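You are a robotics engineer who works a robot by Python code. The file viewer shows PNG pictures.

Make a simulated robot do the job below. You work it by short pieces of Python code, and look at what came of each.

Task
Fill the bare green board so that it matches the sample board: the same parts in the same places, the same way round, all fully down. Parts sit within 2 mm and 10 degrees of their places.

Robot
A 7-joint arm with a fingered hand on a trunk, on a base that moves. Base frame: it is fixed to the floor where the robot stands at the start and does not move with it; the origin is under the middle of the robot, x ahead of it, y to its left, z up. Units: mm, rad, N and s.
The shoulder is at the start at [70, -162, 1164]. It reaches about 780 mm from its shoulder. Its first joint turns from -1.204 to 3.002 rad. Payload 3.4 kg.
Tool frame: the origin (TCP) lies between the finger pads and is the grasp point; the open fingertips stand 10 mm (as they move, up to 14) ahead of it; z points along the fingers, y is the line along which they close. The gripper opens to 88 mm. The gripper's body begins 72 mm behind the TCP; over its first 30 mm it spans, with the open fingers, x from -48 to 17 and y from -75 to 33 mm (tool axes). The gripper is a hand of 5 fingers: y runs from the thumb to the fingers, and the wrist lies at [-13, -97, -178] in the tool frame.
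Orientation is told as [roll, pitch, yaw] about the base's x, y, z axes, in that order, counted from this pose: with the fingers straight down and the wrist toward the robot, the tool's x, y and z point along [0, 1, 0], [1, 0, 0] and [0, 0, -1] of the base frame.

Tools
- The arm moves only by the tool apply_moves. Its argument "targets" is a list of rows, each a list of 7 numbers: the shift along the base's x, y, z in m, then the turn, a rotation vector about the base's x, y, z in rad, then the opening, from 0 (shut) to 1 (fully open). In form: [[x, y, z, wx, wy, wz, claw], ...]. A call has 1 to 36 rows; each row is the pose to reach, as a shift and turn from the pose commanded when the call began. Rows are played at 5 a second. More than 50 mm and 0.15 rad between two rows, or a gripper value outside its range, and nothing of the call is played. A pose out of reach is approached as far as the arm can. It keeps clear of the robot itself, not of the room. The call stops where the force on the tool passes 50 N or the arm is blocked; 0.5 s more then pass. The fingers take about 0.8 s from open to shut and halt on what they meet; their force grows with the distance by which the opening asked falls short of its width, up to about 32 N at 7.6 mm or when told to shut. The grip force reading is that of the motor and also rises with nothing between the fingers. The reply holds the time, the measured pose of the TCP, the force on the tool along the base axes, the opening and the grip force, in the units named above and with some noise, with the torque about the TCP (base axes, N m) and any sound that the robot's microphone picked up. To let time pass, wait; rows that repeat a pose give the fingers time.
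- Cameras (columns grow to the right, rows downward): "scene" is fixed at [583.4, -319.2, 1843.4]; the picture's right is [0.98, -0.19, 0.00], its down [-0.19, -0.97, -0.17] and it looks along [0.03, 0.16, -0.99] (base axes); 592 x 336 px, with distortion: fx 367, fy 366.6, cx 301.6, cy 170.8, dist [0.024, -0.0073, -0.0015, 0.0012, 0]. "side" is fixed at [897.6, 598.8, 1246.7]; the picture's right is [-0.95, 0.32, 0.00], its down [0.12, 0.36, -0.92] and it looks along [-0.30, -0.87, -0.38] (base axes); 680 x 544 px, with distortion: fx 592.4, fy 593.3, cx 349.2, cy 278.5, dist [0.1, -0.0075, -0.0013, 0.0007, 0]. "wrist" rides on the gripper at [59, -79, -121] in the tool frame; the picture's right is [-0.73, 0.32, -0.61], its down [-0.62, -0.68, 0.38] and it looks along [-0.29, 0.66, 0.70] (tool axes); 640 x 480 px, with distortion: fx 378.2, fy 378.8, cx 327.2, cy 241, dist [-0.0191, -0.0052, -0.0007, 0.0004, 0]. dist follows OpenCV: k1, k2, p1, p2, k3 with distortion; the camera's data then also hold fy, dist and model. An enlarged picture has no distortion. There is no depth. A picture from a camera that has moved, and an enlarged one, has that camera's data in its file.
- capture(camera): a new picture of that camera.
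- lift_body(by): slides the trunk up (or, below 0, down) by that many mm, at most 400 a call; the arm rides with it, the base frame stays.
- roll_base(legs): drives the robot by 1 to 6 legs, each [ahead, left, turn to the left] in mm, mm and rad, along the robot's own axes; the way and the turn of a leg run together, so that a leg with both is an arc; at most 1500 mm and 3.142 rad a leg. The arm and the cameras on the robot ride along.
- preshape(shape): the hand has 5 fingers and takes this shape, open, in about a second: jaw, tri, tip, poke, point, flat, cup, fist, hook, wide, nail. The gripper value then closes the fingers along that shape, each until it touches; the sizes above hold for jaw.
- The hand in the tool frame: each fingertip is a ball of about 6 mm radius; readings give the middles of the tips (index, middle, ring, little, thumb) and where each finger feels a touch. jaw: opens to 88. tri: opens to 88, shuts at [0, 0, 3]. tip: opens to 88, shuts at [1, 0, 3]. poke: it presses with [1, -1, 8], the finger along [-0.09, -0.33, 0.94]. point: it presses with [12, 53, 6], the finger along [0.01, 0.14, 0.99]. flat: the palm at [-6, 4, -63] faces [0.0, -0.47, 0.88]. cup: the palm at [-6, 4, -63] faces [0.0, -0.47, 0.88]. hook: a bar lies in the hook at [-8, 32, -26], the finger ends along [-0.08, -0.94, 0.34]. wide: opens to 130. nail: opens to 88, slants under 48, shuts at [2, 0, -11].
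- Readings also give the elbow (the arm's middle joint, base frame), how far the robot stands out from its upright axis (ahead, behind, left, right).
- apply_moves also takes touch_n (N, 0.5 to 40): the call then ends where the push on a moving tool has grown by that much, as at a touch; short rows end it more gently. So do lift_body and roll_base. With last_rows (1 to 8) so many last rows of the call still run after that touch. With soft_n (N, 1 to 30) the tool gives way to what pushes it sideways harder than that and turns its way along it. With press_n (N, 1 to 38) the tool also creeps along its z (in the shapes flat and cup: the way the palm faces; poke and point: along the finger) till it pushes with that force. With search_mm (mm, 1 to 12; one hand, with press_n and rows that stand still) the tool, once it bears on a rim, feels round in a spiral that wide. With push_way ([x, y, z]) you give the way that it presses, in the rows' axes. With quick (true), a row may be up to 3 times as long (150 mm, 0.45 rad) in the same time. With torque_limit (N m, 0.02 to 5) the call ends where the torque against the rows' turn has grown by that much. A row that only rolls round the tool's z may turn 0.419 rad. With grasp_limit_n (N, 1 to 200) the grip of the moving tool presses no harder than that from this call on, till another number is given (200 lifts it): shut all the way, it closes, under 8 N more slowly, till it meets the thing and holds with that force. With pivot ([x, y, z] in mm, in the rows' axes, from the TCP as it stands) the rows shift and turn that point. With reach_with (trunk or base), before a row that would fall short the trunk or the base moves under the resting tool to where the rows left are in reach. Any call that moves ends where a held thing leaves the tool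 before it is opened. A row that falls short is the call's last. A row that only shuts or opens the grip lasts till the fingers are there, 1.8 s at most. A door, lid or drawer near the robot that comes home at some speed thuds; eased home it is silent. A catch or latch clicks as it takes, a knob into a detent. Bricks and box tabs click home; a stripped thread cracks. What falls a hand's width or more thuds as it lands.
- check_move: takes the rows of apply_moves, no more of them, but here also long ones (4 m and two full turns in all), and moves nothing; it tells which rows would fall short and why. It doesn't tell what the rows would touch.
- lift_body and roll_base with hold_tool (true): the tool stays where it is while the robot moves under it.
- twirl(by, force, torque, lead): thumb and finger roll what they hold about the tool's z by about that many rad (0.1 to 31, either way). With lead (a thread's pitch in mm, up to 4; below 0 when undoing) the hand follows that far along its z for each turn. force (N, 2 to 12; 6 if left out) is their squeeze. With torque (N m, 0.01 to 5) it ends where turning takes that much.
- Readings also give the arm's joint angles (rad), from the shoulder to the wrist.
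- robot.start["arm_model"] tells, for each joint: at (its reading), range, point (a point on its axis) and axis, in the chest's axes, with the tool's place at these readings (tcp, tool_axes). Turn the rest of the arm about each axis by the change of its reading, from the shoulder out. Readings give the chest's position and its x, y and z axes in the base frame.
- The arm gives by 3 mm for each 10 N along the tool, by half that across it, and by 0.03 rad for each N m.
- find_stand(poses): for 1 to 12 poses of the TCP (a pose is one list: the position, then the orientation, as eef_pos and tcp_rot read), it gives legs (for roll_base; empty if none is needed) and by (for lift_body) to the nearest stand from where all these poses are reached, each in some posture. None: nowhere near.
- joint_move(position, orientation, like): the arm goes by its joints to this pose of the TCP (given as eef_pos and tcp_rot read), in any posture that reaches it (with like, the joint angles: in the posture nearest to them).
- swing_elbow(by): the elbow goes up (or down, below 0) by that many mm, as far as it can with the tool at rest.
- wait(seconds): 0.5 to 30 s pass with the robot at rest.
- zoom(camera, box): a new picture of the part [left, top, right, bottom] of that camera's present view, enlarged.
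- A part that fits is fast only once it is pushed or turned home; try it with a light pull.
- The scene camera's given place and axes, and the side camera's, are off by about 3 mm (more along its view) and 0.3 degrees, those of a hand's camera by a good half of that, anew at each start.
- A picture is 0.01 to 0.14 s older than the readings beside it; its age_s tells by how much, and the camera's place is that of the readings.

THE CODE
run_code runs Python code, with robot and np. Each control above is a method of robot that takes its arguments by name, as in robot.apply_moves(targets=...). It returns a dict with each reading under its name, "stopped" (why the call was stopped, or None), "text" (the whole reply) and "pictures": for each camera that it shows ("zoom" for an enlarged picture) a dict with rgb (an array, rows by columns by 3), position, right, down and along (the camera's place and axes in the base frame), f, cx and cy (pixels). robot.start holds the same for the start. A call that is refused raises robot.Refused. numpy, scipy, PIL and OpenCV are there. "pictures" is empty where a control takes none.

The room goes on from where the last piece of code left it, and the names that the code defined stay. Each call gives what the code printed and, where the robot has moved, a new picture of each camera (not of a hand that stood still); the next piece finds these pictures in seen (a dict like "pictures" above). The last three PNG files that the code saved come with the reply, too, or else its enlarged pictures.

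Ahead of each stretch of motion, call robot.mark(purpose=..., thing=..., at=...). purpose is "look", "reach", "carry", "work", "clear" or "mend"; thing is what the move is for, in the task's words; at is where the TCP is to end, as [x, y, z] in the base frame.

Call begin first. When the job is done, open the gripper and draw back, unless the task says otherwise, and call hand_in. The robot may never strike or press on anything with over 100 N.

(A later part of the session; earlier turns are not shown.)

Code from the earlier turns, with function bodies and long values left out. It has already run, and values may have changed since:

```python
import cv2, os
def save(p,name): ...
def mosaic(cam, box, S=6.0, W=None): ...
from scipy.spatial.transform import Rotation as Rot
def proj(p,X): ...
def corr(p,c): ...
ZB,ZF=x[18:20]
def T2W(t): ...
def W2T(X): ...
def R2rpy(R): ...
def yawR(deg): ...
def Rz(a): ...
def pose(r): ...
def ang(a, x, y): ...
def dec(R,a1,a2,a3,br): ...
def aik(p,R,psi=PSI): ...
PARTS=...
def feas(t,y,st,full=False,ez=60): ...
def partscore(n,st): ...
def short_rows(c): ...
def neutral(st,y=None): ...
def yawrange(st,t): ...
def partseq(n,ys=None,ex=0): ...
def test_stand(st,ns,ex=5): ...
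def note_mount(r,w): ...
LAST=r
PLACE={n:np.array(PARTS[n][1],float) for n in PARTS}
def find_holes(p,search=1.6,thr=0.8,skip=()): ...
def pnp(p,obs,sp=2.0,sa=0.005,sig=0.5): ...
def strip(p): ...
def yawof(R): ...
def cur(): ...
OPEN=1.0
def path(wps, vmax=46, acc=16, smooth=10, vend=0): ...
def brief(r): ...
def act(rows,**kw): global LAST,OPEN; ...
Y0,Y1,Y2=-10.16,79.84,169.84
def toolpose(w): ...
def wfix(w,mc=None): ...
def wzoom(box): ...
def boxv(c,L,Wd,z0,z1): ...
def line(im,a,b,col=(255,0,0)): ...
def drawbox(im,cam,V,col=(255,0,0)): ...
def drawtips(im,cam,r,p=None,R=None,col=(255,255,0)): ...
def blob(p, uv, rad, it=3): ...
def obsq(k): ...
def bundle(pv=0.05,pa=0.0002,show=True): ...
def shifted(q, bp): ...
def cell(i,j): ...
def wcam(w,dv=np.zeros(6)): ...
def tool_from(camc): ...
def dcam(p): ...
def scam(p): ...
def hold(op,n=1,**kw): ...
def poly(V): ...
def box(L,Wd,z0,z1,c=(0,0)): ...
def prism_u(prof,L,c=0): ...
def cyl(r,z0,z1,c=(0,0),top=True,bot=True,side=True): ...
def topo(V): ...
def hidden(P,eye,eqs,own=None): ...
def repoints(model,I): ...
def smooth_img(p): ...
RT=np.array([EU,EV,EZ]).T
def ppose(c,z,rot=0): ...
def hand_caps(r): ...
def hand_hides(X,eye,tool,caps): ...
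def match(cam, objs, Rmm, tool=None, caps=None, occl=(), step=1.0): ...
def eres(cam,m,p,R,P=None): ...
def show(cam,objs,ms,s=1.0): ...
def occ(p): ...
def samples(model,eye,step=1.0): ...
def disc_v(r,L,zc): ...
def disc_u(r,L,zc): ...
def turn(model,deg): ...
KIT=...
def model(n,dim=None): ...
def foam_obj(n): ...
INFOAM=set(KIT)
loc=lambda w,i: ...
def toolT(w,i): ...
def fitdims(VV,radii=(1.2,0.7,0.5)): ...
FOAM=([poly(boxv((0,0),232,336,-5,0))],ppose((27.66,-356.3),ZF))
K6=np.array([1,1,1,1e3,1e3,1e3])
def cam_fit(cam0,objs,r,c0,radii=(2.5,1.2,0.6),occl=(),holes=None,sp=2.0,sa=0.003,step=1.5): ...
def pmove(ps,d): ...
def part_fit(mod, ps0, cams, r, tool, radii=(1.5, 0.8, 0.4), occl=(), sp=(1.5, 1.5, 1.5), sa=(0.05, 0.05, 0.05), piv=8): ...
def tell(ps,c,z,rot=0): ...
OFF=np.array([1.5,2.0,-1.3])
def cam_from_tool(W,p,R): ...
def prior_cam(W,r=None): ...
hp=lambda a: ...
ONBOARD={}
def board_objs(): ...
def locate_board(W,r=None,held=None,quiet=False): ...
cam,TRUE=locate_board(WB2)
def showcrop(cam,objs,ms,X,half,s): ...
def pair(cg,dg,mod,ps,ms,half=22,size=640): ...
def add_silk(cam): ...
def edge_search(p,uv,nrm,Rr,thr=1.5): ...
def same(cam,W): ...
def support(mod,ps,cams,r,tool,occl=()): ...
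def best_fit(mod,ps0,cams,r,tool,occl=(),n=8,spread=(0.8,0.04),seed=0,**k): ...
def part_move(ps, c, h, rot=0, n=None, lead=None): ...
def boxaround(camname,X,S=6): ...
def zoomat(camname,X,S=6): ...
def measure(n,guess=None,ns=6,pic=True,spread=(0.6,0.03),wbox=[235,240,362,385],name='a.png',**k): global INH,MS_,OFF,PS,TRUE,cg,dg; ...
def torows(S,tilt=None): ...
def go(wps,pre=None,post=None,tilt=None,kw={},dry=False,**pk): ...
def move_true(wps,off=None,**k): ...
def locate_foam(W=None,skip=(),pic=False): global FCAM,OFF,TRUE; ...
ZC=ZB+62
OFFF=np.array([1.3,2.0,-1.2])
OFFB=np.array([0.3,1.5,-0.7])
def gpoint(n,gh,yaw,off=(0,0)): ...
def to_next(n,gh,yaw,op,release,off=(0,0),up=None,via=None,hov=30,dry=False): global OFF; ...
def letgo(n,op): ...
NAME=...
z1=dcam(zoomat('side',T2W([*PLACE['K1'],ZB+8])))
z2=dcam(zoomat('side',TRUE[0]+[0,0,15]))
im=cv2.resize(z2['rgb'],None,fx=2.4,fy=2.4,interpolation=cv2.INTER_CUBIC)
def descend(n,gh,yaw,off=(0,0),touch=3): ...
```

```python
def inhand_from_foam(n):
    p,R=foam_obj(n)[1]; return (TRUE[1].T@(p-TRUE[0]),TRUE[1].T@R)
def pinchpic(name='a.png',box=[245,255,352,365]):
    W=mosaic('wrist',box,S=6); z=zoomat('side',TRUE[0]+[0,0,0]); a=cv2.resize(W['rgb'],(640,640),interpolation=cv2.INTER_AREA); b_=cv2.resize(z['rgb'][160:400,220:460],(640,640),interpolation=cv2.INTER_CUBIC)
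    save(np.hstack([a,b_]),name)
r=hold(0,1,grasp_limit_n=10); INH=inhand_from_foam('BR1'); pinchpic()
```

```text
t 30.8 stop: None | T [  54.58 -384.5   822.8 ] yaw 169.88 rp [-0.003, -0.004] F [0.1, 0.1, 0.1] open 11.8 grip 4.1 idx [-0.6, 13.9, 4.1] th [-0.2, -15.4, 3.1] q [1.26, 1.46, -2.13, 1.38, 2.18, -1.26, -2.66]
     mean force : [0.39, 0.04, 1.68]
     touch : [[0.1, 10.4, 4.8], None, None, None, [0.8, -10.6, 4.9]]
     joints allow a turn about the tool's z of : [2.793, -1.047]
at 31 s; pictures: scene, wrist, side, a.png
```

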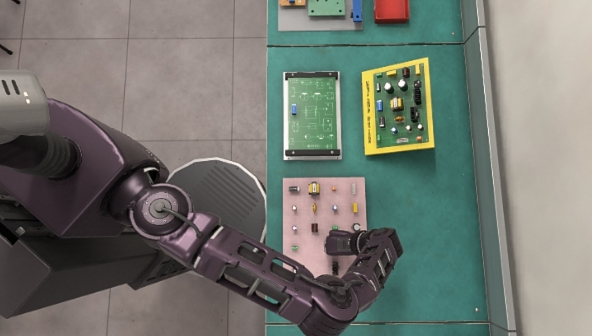

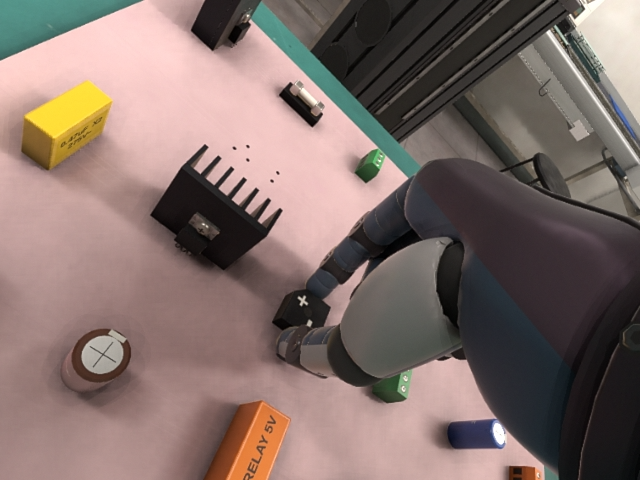

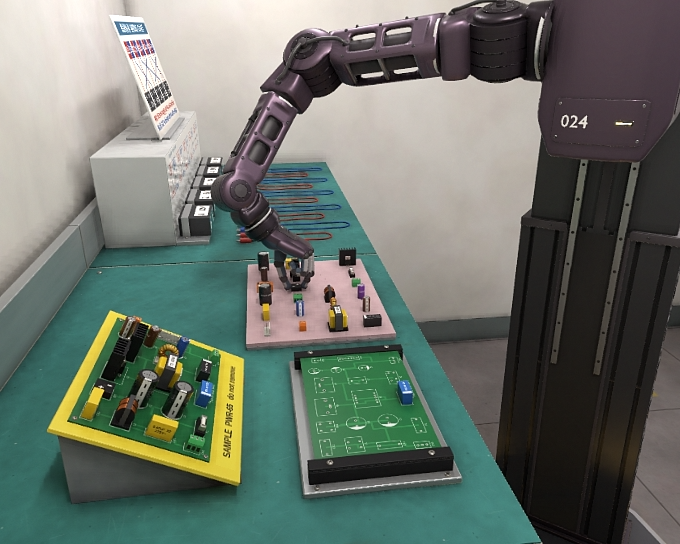

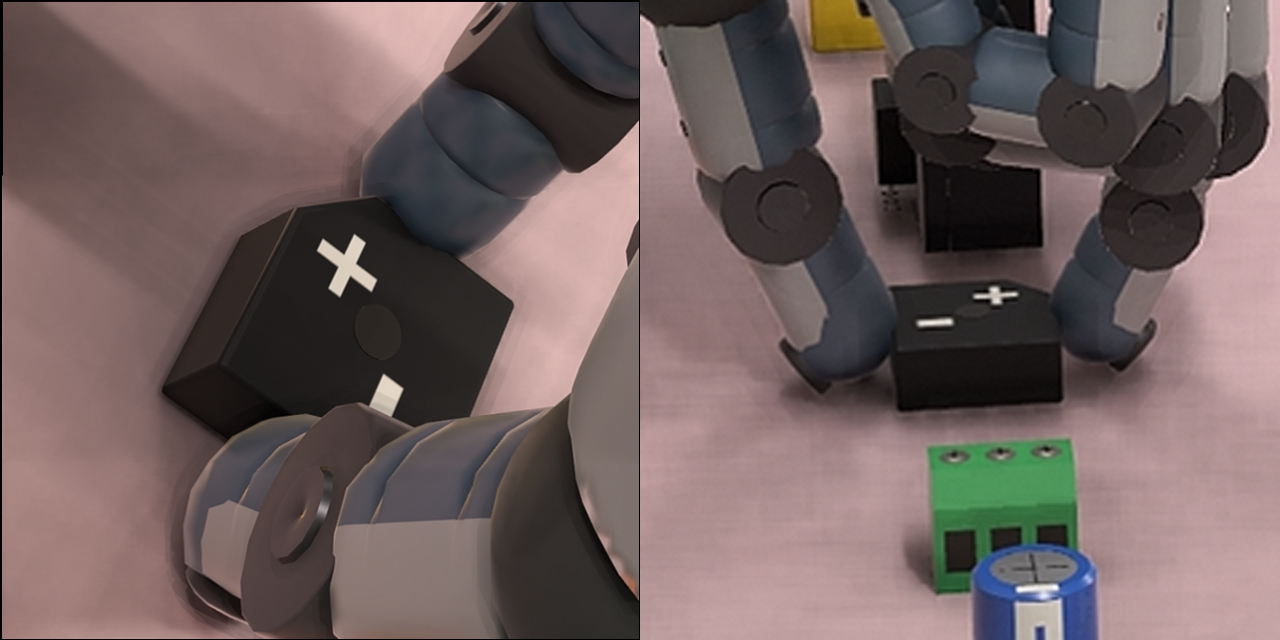

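```python
def carry(n,yaw,hov=9,via=None,dry=False,xoff=0.0,zclear=None,pre=None):
    global OFF
    b=PLACE[n]; t=W2T(TRUE[0]); y=cur()[1]; Rn=yawR(yaw); gi=INH[0]+[xoff,0,0]; end=W2T(T2W([*b,ZB+hov])-Rn@gi); dz=INH[0][2]
    if not dry: robot.mark(purpose='carry',thing=NAME[n],at=(T2W([*b,ZB])-Rn@gi).round(1).tolist())
    tall=max([PARTS[k][3] for k in ONBOARD]+[8])
    r=move_true([(t[0],t[1],ZF+dz+58,y,0)]+(via or [])+[(end[0],end[1],ZB+dz+(zclear or tall+24),yaw,0),(*end,yaw,0)],off=OFFB,smooth=11,dry=dry,pre=pre)
    if r is not None and not dry: INFOAM.discard(n); OFF=OFFB.copy()
    return r
def tip_guess(g0,tips0):
    # part in hand moved along with the fingertips
    f=np.array(LAST['fingertips'])[[0,4]]; f0=np.array(tips0)[[0,4]]; m,m0=f.mean(0),f0.mean(0); d,d0=f[0]-f[1],f0[0]-f0[1]
    Rd=Rot.from_rotvec([0,(m[0]-m0[0])/65,np.arctan2(-d[0],d[1])-np.arctan2(-d0[0],d0[1])]).as_matrix(); return m+Rd@(g0[0]-m0),Rd@g0[1]
TIPS0=LAST['fingertips']
r=carry('BR1',Y0,pre=0)
if r: ps=measure('BR1',tip_guess(INH,TIPS0),ns=10)
```

```text
NOT MOVED 29 row 28, 29 (row 28: joint 5, 6 at its end (1 is at the shoulder); short by 10.0 mm and 3.386 rad; another posture of the arm reaches the last pose; with reach_with the robot looks for a place from which the rows are in reach)
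at 31 s; pictures: scene, wrist, side
```

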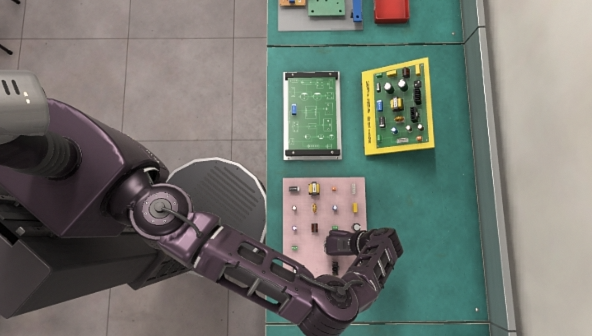

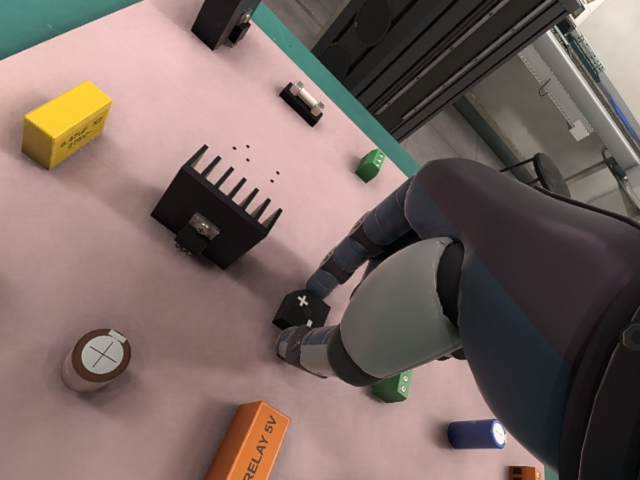

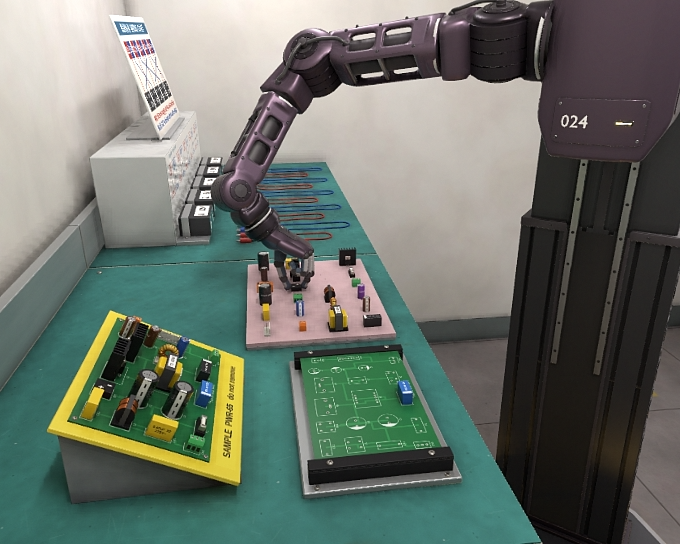

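```python
_torows=torows
def torows(S,tilt=None):
    rows=_torows(S,tilt); prev=np.zeros(3)
    for row in rows:
        v=np.array(row[3:6]); a=np.linalg.norm(v)
        if a>2:
            v2=v*(1-2*np.pi/a)
            if np.linalg.norm(v2-prev)<np.linalg.norm(v-prev): v=v2
        row[3:6]=v.tolist(); prev=v
    return rows
r=carry('BR1',Y0,pre=0)
if r: ps=measure('BR1',tip_guess(INH,TIPS0),ns=10)
```

```text
29 rows
t 38.2 stop: None | T [ 51.21  49.31 844.5 ] yaw -10.03 rp [0.007, 0.007] F [-0.5, -1.2, -0.4] open 15.2 grip 9.8 idx [-0.1, 13.7, 2.6] th [0.0, -13.0, 2.4] q [1.39, 0.5, -2.03, 1.48, 0.82, -1.32, 2.19]
     touch : [[0.1, 9.1, 3.3], None, None, None, [0.2, -9.1, 2.2]]
     joints allow a turn about the tool's z of : [1.047, -1.396]
board fit 11 holes, res 0.03 [ 0.55 -0.2   0.79 -0.3   0.5   2.68] | true tool [ 52.18  50.87 844.57] rpy [ 0.38  0.43 -9.87] true-read [0.97 1.57 0.07]
  fit 152 off [1.21 0.88 9.52] deg [ 1.4  2.8 -1.2] res 0.46
  fit 152 off [1.18 0.89 9.52] deg [ 1.5  2.9 -1.2] res 0.45
  fit 151 off [1.21 0.88 9.52] deg [ 1.4  2.9 -1.2] res 0.47
  in hand [ 0.54 -1.19 10.44] sd [0.048 0.031 0.036 0.003 0.006 0.004]
at 38 s; pictures: scene, wrist, side, a.png
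```

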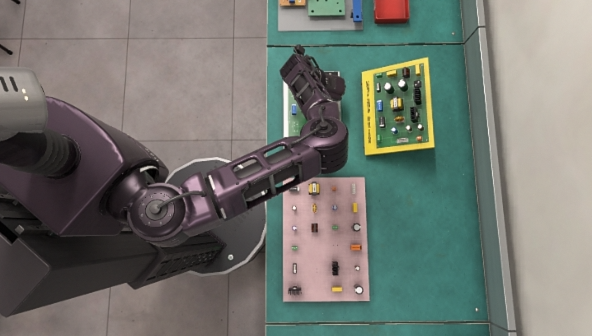

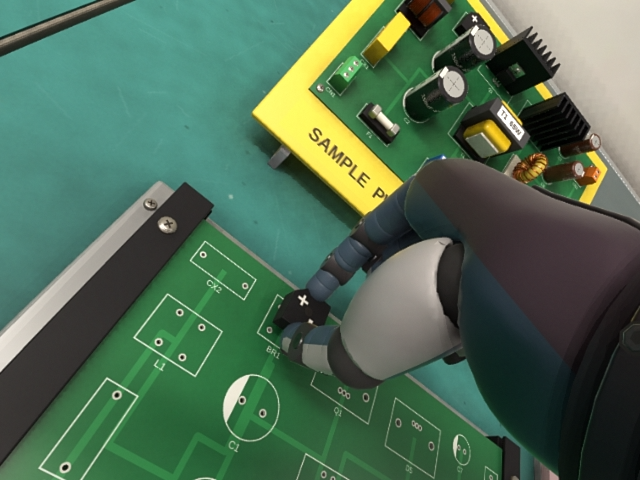

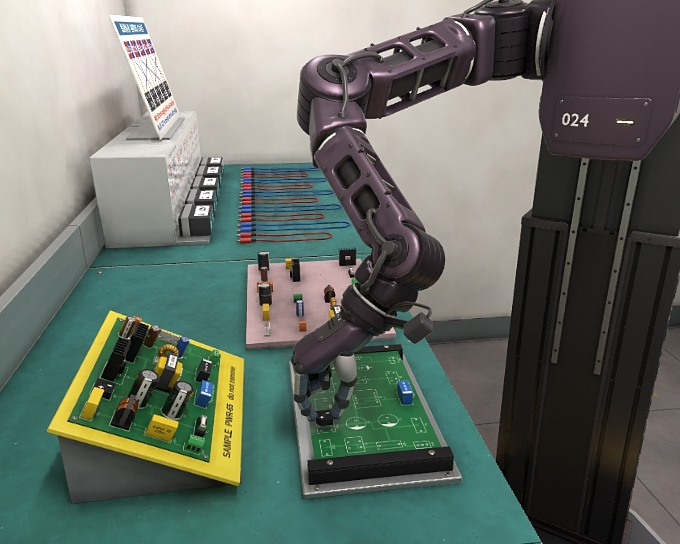

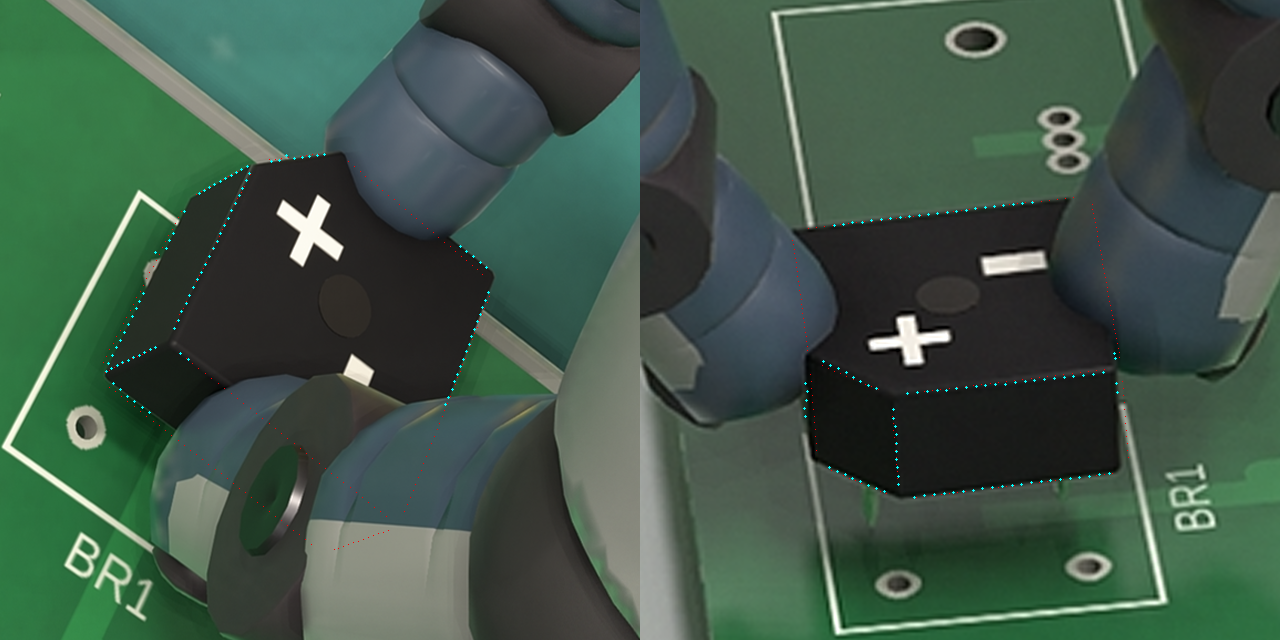

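```python
def align(n,h=5.6,**k):
    act(part_move(PS,PLACE[n],h,PARTS[n][2])); return measure(n,**k)
def press(n,f=4,still=3,**k):
    h=W2T(PS[0])[2]-ZB; rows=part_move(PS,PLACE[n],h,PARTS[n][2],n=2); rows+=[rows[-1]]*still
    act(rows,press_n=f,push_way=[0,0,-1]); return measure(n,**k)
ps=align('BR1')
```

```text
t 39.0 stop: None | T [ 48.11  49.56 840.8 ] yaw -8.88 rp [-0.015, -0.048] F [0.2, 0.6, 0.2] open 15.2 grip 10.4 idx [-0.1, 13.7, 2.6] th [0.0, -13.0, 2.4] q [1.43, 0.45, -2.13, 1.49, 0.82, -1.33, 2.24]
     touch : [[-0.4, 10.2, 3.4], None, None, None, [0.3, -9.1, 2.4]]
     joints allow a turn about the tool's z of : [1.047, -1.396]
board fit 10 holes, res 0.04 [ 0.72 -0.73 -1.57 -3.68  1.25  1.42] | true tool [ 49.93  50.21 839.48] rpy [-1.08 -2.71 -8.79] true-read [ 1.82  0.65 -1.32]
  fit 134 off [ 0.04 -0.25  4.2 ] deg [ 0.1 -1.8  1.7] res 0.65
  fit 134 off [ 0.04 -0.26  4.2 ] deg [ 0.1 -1.8  1.7] res 0.6
  fit 134 off [ 0.04 -0.25  4.2 ] deg [ 0.1 -1.8  1.7] res 0.57
  in hand [ 0.34 -0.7  10.62] sd [0.042 0.042 0.045 0.004 0.007 0.003]
at 39 s; pictures: scene, wrist, side, a.png
```

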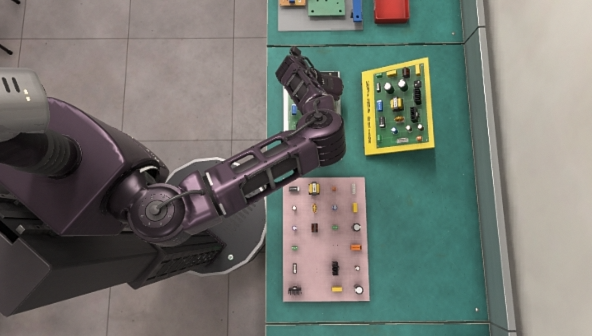

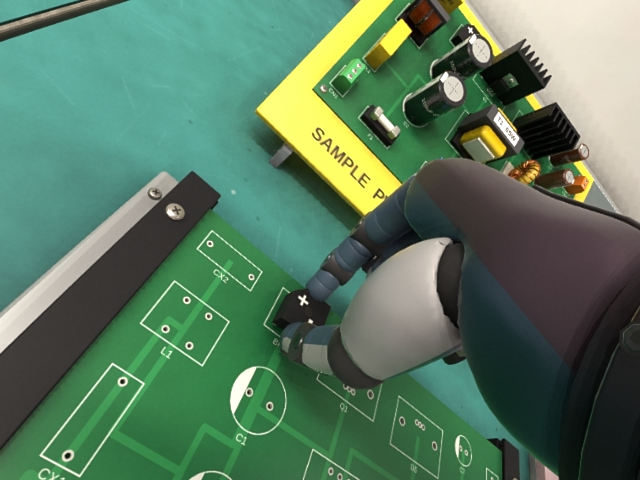

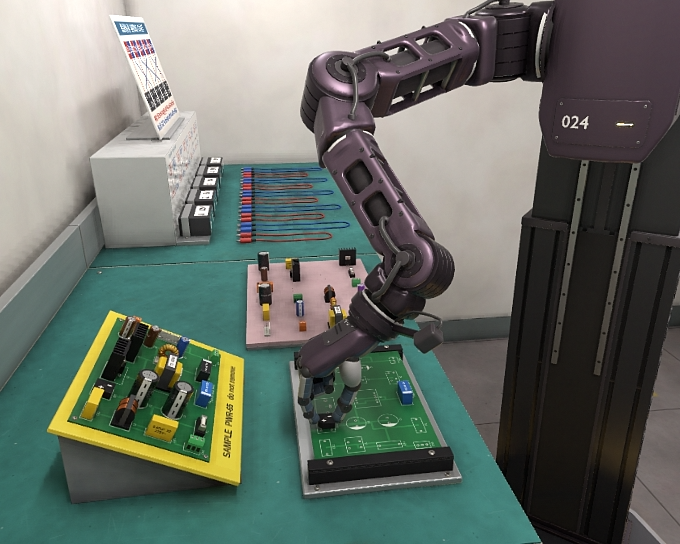

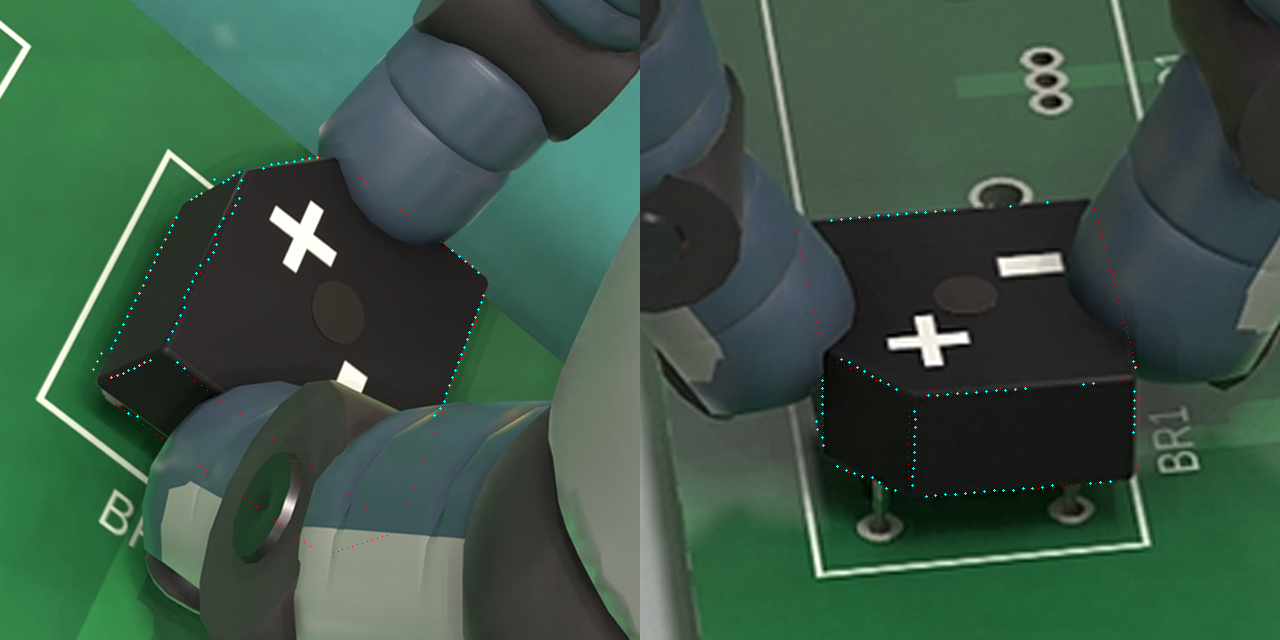

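```python
def press(n,f=4,still=4,fix=(1,1),**k):
    b=PLACE[n]; e,a=tell(PS,b,ZB,PARTS[n][2]); tip=PS[0]+PS[1]@[0,0,-4.2]; d=(T2W([*b,0])-tip)*[1,1,0]*fix[0]
    if np.linalg.norm(d)<0.25: d=d*0
    dz=-np.radians(a[2])*fix[1] if abs(a[2])>1.2 else 0; pt=TRUE[0]; rows=[]
    for s in(0.6,1): rows.append([*((tip+d*s+Rz(dz*s)@(pt-tip)-pt)/1000).tolist(),0,0,dz*s,OPEN])
    rows+=[rows[-1]]*(still-1); act(rows,press_n=f,push_way=[0,0,-1]); return measure(n,**k)
ps=press('BR1',fix=(0,0))
```

```text
t 40.3 stop: None | T [ 48.25  48.78 836.2 ] yaw -8.88 rp [-0.015, -0.048] F [-0.6, -0.7, 3.0] open 15.2 grip 10.1 idx [-0.1, 13.7, 2.6] th [0.0, -13.0, 2.4] q [1.41, 0.45, -2.13, 1.47, 0.82, -1.32, 2.24]
     mean force : [-0.42, 0.37, 1.15]
     touch : [[-0.5, 9.3, 3.0], None, None, None, [1.1, -11.6, 3.6]]
     joints allow a turn about the tool's z of : [1.047, -1.396]
board fit 9 holes, res 0.02 [ 0.36  0.73  0.52 -1.42  2.55  1.15] | true tool [ 50.11  50.09 835.31] rpy [-0.96 -2.62 -8.81] true-read [ 1.86  1.32 -0.89]
  fit 142 off [-0.05 -0.06  0.31] deg [ 0.6 -1.7  1.3] res 0.53
  fit 141 off [-0.02 -0.07  0.3 ] deg [ 0.6 -1.7  1.3] res 0.54
  fit 140 off [-0.03 -0.06  0.3 ] deg [ 0.7 -1.6  1.3] res 0.53
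  in hand [ 0.63 -0.92 10.33] sd [0.042 0.034 0.04  0.003 0.006 0.003]
at 40 s; pictures: scene, wrist, side, a.png
```

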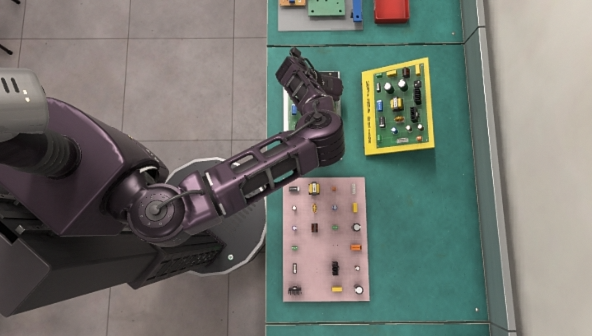

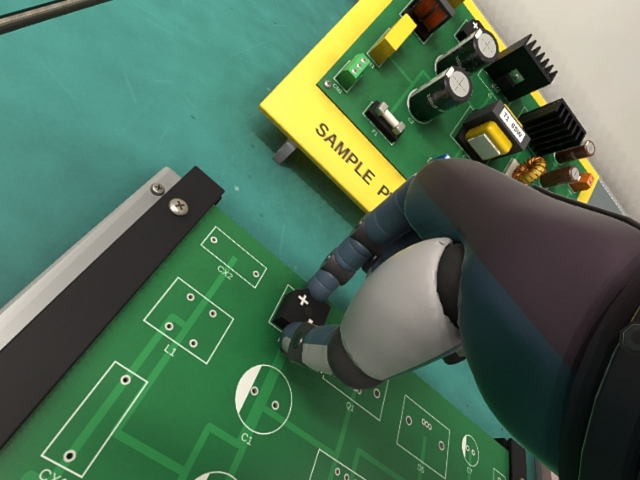

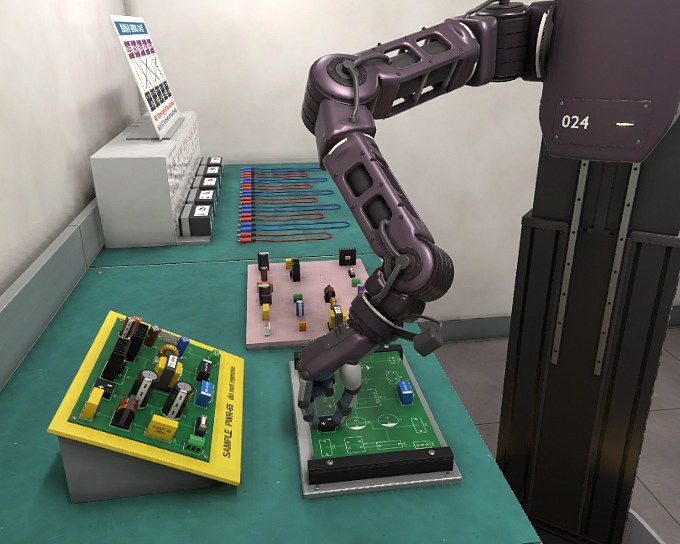

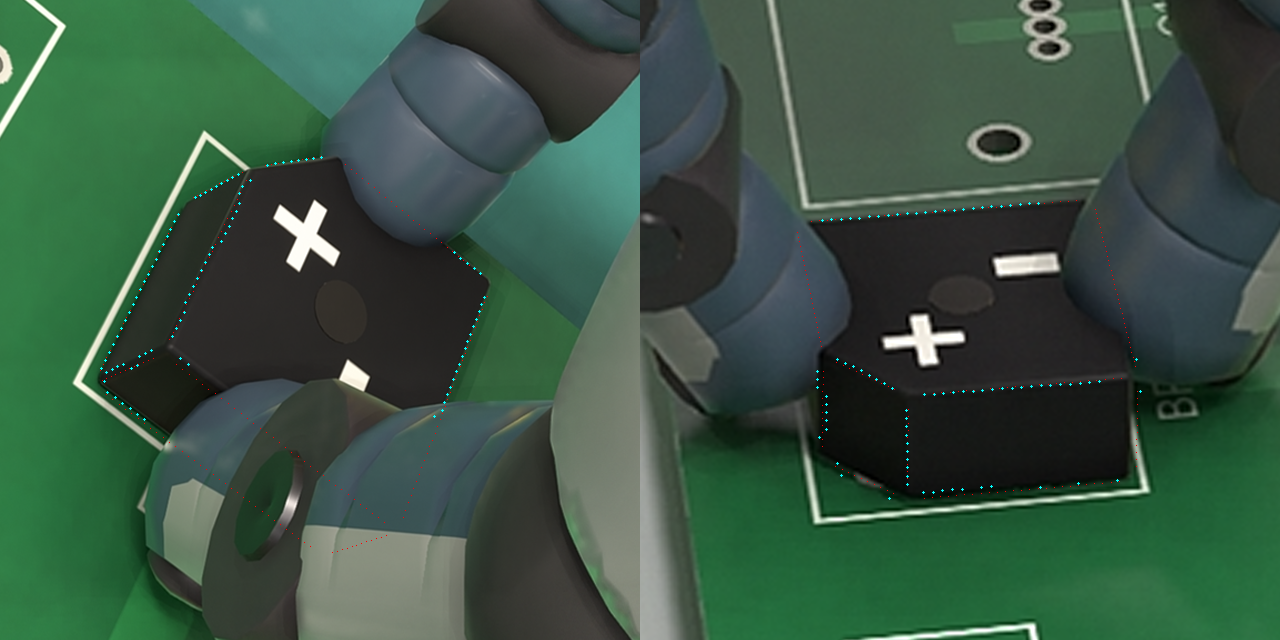

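```python
letgo('BR1',27)
r=to_next('F1',8.2,Y1,37,27)
```

```text
t 41.7 stop: None | T [ 48.94  50.63 835.6 ] yaw -9.0 rp [-0.013, -0.048] F [2.7, -0.2, 3.7] open 28.5 grip 0.1 idx [0.2, 19.6, 3.4] th [0.2, -20.3, 2.2] q [1.42, 0.45, -2.13, 1.47, 0.82, -1.32, 2.24]
     mean force : [0.9, -0.18, 3.67]
     touch : [None, None, None, None, [3.1, -23.3, 10.4]]
     joints allow a turn about the tool's z of : [1.047, -1.396]
17 rows
t 46.2 stop: None | T [ -59.03 -442.15  851.2 ] yaw 79.81 rp [-0.006, 0.001] F [0.8, -0.4, 0.3] open 34.9 grip 0.1 idx [-0.1, 23.6, 3.6] th [0.2, -23.6, 2.4] q [1.2, 2.13, -2.35, 1.94, -0.27, 0.44, 0.87]
     joints allow a turn about the tool's z of : [1.396, -3.84]
foam fit [ 1.05 -0.46  1.36  1.39 -1.36  0.71] res 0.2 616 | true tool [ -56.54 -440.18  851.56] rpy [-0.41 -0.03 79.85] true-read [2.49 1.97 0.36]
at 46 s; pictures: scene, wrist, side, f.png
```

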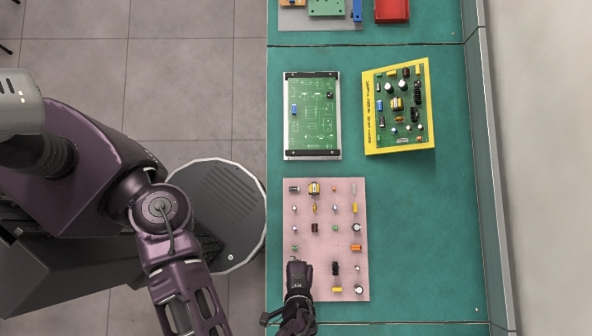

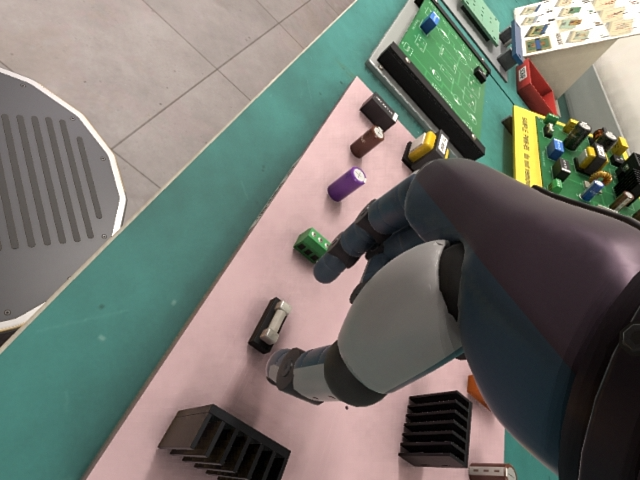

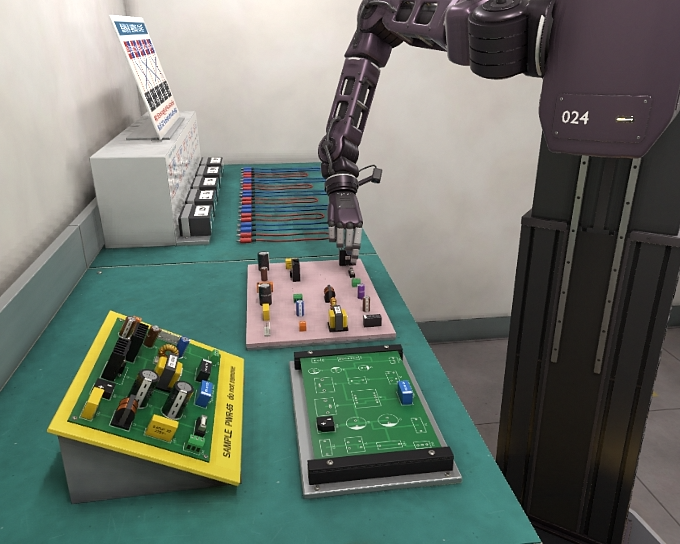

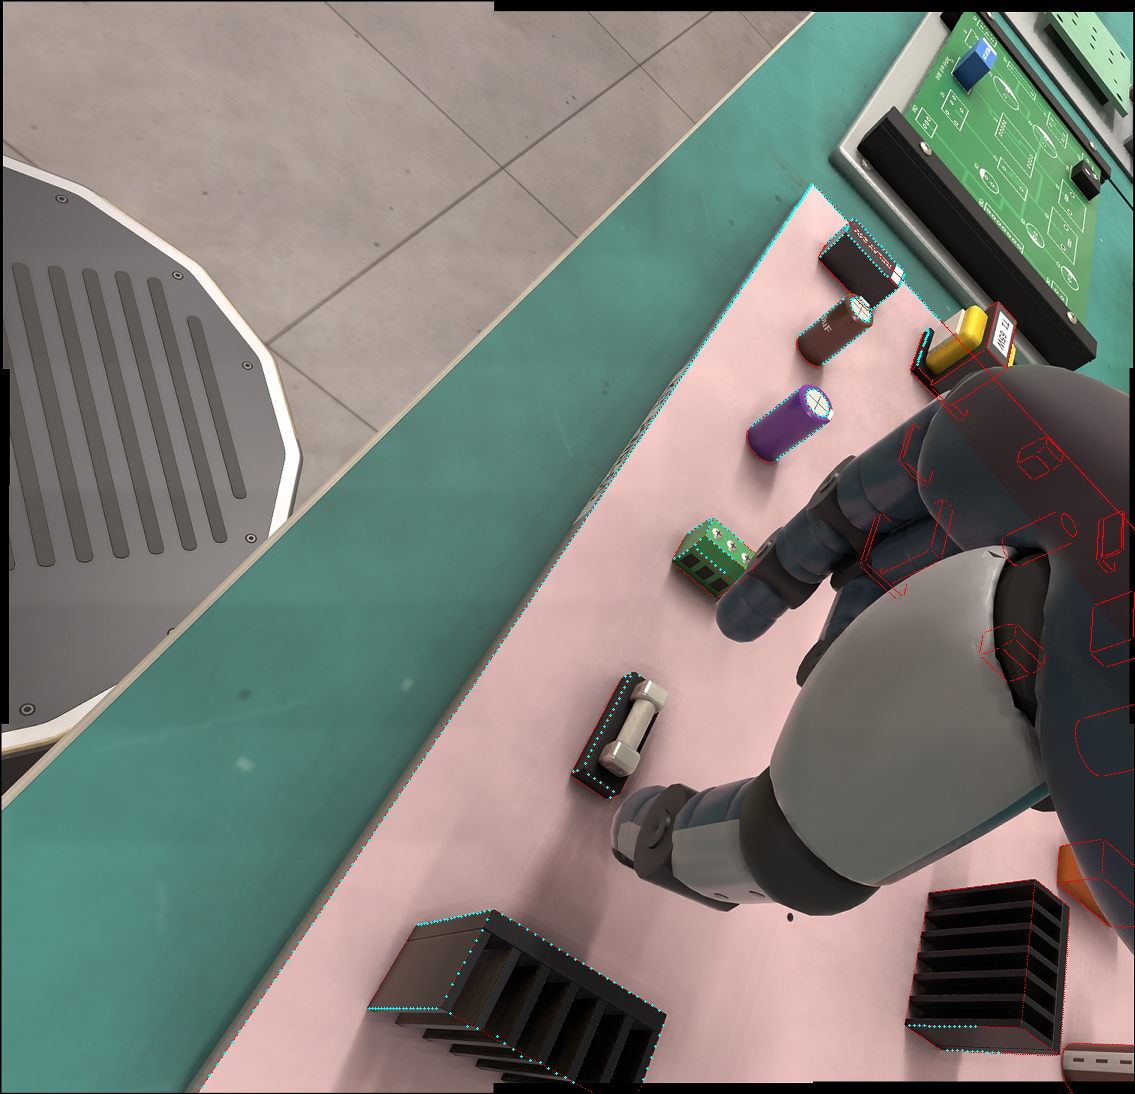

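```python
def caps_real(op):
    ti=np.array([0,op/2+5.4,3.]); tt=np.array([0,-op/2-6.8,3.]); C=hand_caps({'fingertips':[ti,[-7,-3,-42],[-21,-6,-48],[-31,-6,-53],tt]})
    rad=[6.6,7,8,7.2,8.5,14,7,6.5,7.5,7.5,7.5,7,18,20,34]; return [(a,b,r_) for (a,b,_),r_ in zip(C,rad)]
RAILS=[([box(156,15,0,4.2)],ppose((-2.5,v),ZB)) for v in(117.5,-118.5)]
def clearance(t,yaw,op,objs):
    p=T2W(t); R=yawR(yaw); out=[]
    S=np.array([[*(R@(a+(b-a)*s)+p),r_] for a,b,r_ in caps_real(op) for s in np.linspace(0,1,8)])
    for nm,(m,(pp,RR)) in objs.items():
        X=(S[:,:3]-pp)@RR; dm=[]
        for kind,d in m:
            if kind=='C': q=np.c_[np.hypot(X[:,0],X[:,1])-d[0],X[:,2]-d[2]]
            else: lo,hi=d.min(0),d.max(0); q=np.maximum(lo-X,X-hi)
            dm.append((np.linalg.norm(q.clip(0),axis=1)+q.max(1).clip(max=0)-S[:,3]).min())
        out.append((round(float(min(dm)),1),nm))
    return sorted(out)[:3]
def clear_foam(n,gh,yaw,op,off=(0,0)): return clearance(gpoint(n,gh,yaw,off),yaw,op,{k:foam_obj(k) for k in INFOAM if k!=n})
def clear_board(n,gh,yaw,op,placed=None,off=(0,0)):
    objs={k:(model(k),ppose(PLACE[k],ZB,PARTS[k][2])) for k in (placed or ONBOARD) if k!=n}; objs['rail+']=RAILS[0]; objs['rail-']=RAILS[1]
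    return clearance([*(PLACE[n]+off),ZB+gh+3],yaw,op,objs)
print(clear_foam('F1',8.2,Y1,35),clear_board('F1',8.2,Y1,33))
def grab(n,gh,yaw,off=(0,0),f=10,touch=3):
    global INH,TIPS0
    r=descend(n,gh,yaw,off,touch); save(np.zeros((8,8,3)),'a.png'); locate_foam()
    g=gpoint(n,gh,yaw,off); e=W2T(TRUE[0])-g; ex=TRUE[1].T@RT@e; print('grasp error in tool axes',ex.round(2))
    if abs(ex[0])>1.6 or abs(ex[1])>2.2 or abs(ex[2])>2.0: print('NOT CLOSED'); pinchpic(); return False
    hold(0,2,grasp_limit_n=f); INH=inhand_from_foam(n); TIPS0=LAST['fingertips']; pinchpic(); return True
ok=grab('F1',8.2,Y1)
```

```text
[(7.9, 'Q1'), (12.5, 'CN4'), (58.5, 'CP')] [(4.8, 'K1'), (16.1, 'rail+'), (69.5, 'BR1')]
5 rows
t 48.3 stop: stopped in row 5: the force on the tool changed by as much as was asked; the commanded pose now lies on the row's line, as far along as the tool got | T [ -58.89 -437.85  822.2 ] yaw 79.76 rp [0.001, -0.001] F [0.1, 0.5, 1.0] open 35.5 grip 0.1 idx [-0.1, 23.6, 3.6] th [0.2, -23.6, 2.4] q [1.34, 2.07, -2.51, 1.86, -0.24, 0.42, 0.82]
     touch : [None, None, None, None, [3.7, -28.0, 10.6]]
     joints allow a turn about the tool's z of : [0.349, -3.316]
     stopped in row 5 : the force on the tool changed by as much as was asked; the commanded pose now lies on the row's line, as far along as the tool got
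foam fit [-0.54  0.2  -1.65  0.14 -4.54  2.11] res 0.45 752 | true tool [ -56.6  -435.54  821.24] rpy [-0.2  -0.11 79.88] true-read [ 2.29  2.31 -0.96]
grasp error in tool axes [0.27 1.38 1.12]
t 50.1 stop: None | T [ -58.87 -437.95  822.2 ] yaw 79.76 rp [-0.001, -0.003] F [0.3, 0.2, 0.7] open 20.0 grip 9.6 idx [-0.6, 14.7, 3.1] th [0.5, -18.0, 1.7] q [1.34, 2.07, -2.51, 1.86, -0.24, 0.42, 0.82]
     mean force : [-0.04, 0.43, 1.31]
     touch : [[0.8, 12.0, 3.7], None, None, None, [0.3, -14.4, 2.5]]
     joints allow a turn about the tool's z of : [0.349, -3.316]
at 50 s; pictures: scene, wrist, side, a.png
```

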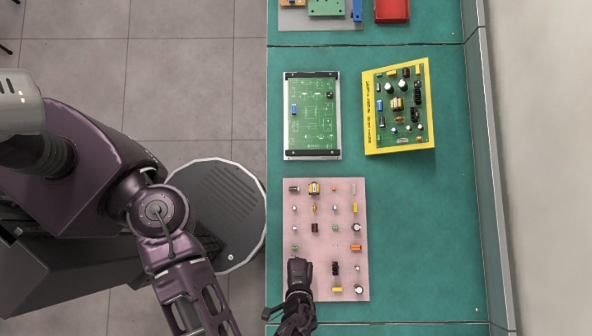

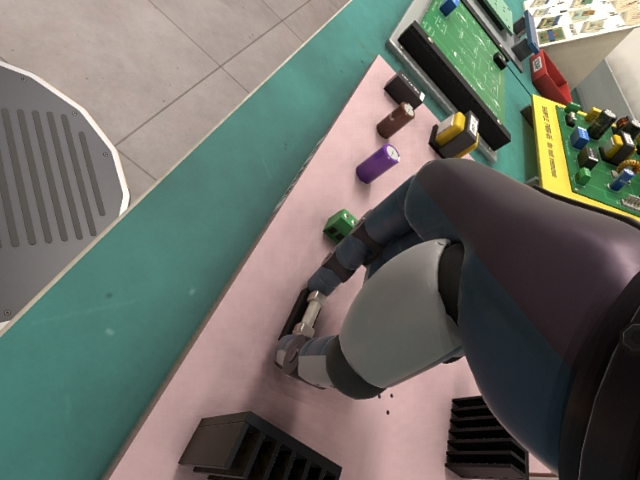

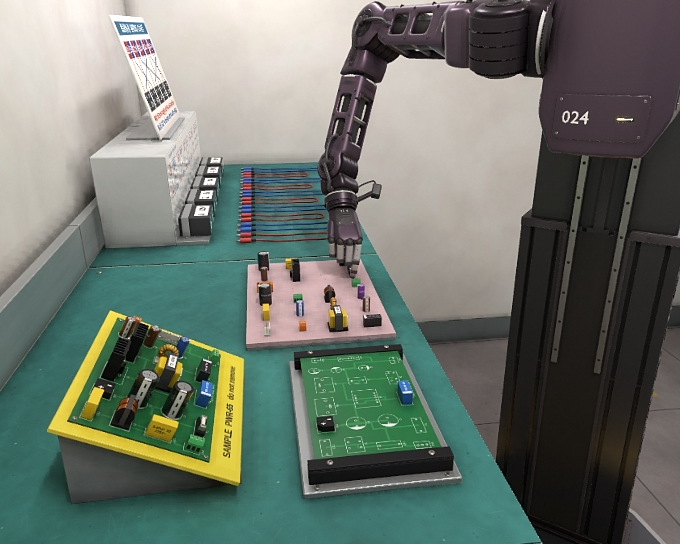

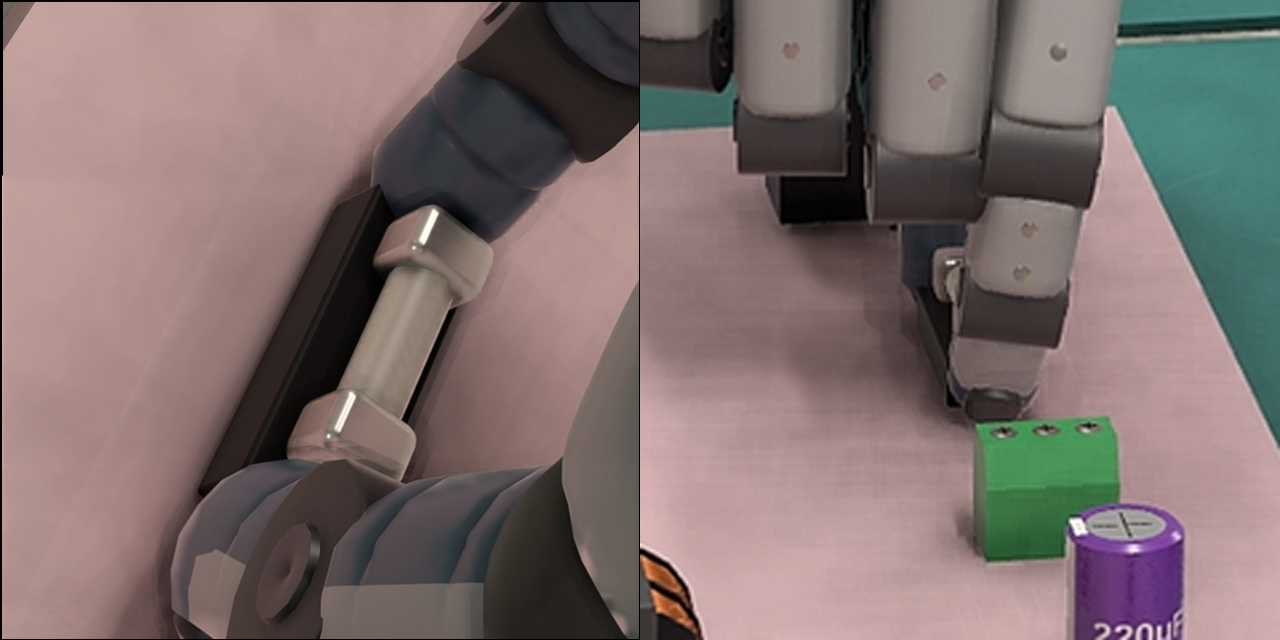

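```python
r=carry('F1',Y1)
if r: ps=measure('F1',tip_guess(INH,TIPS0),ns=10)
```

```text
17 rows
t 54.8 stop: None | T [-55.72  63.77 845.8 ] yaw 79.76 rp [0.001, 0.005] F [0.4, 0.0, -0.4] open 20.2 grip 10.1 idx [-0.6, 14.7, 3.1] th [0.5, -18.0, 1.7] q [0.61, 0.65, -0.93, 1.74, 0.77, -0.99, 0.15]
     touch : [[-1.1, 11.0, 3.2], None, None, None, [0.6, -13.9, 1.2]]
     joints allow a turn about the tool's z of : [0.698, -1.745]
board fit 3 holes, res 0.05 [-0.31 -1.78 -0.46 -1.09  0.34  1.79] | true tool [-55.58  63.43 844.54] rpy [ 0.07  0.35 79.86] true-read [ 0.15 -0.34 -1.26]
  fit 112 off [ 3.08 -1.36  9.62] deg [0.4 0.7 0.2] res 0.26
  fit 110 off [ 3.07 -1.38  9.6 ] deg [0.5 0.8 0.2] res 0.3
  fit 110 off [ 3.06 -1.38  9.6 ] deg [0.4 0.9 0.1] res 0.3
  in hand [-1.37 -2.13 10.31] sd [0.035 0.149 0.042 0.008 0.006 0.003]
at 55 s; pictures: scene, wrist, side, a.png
```

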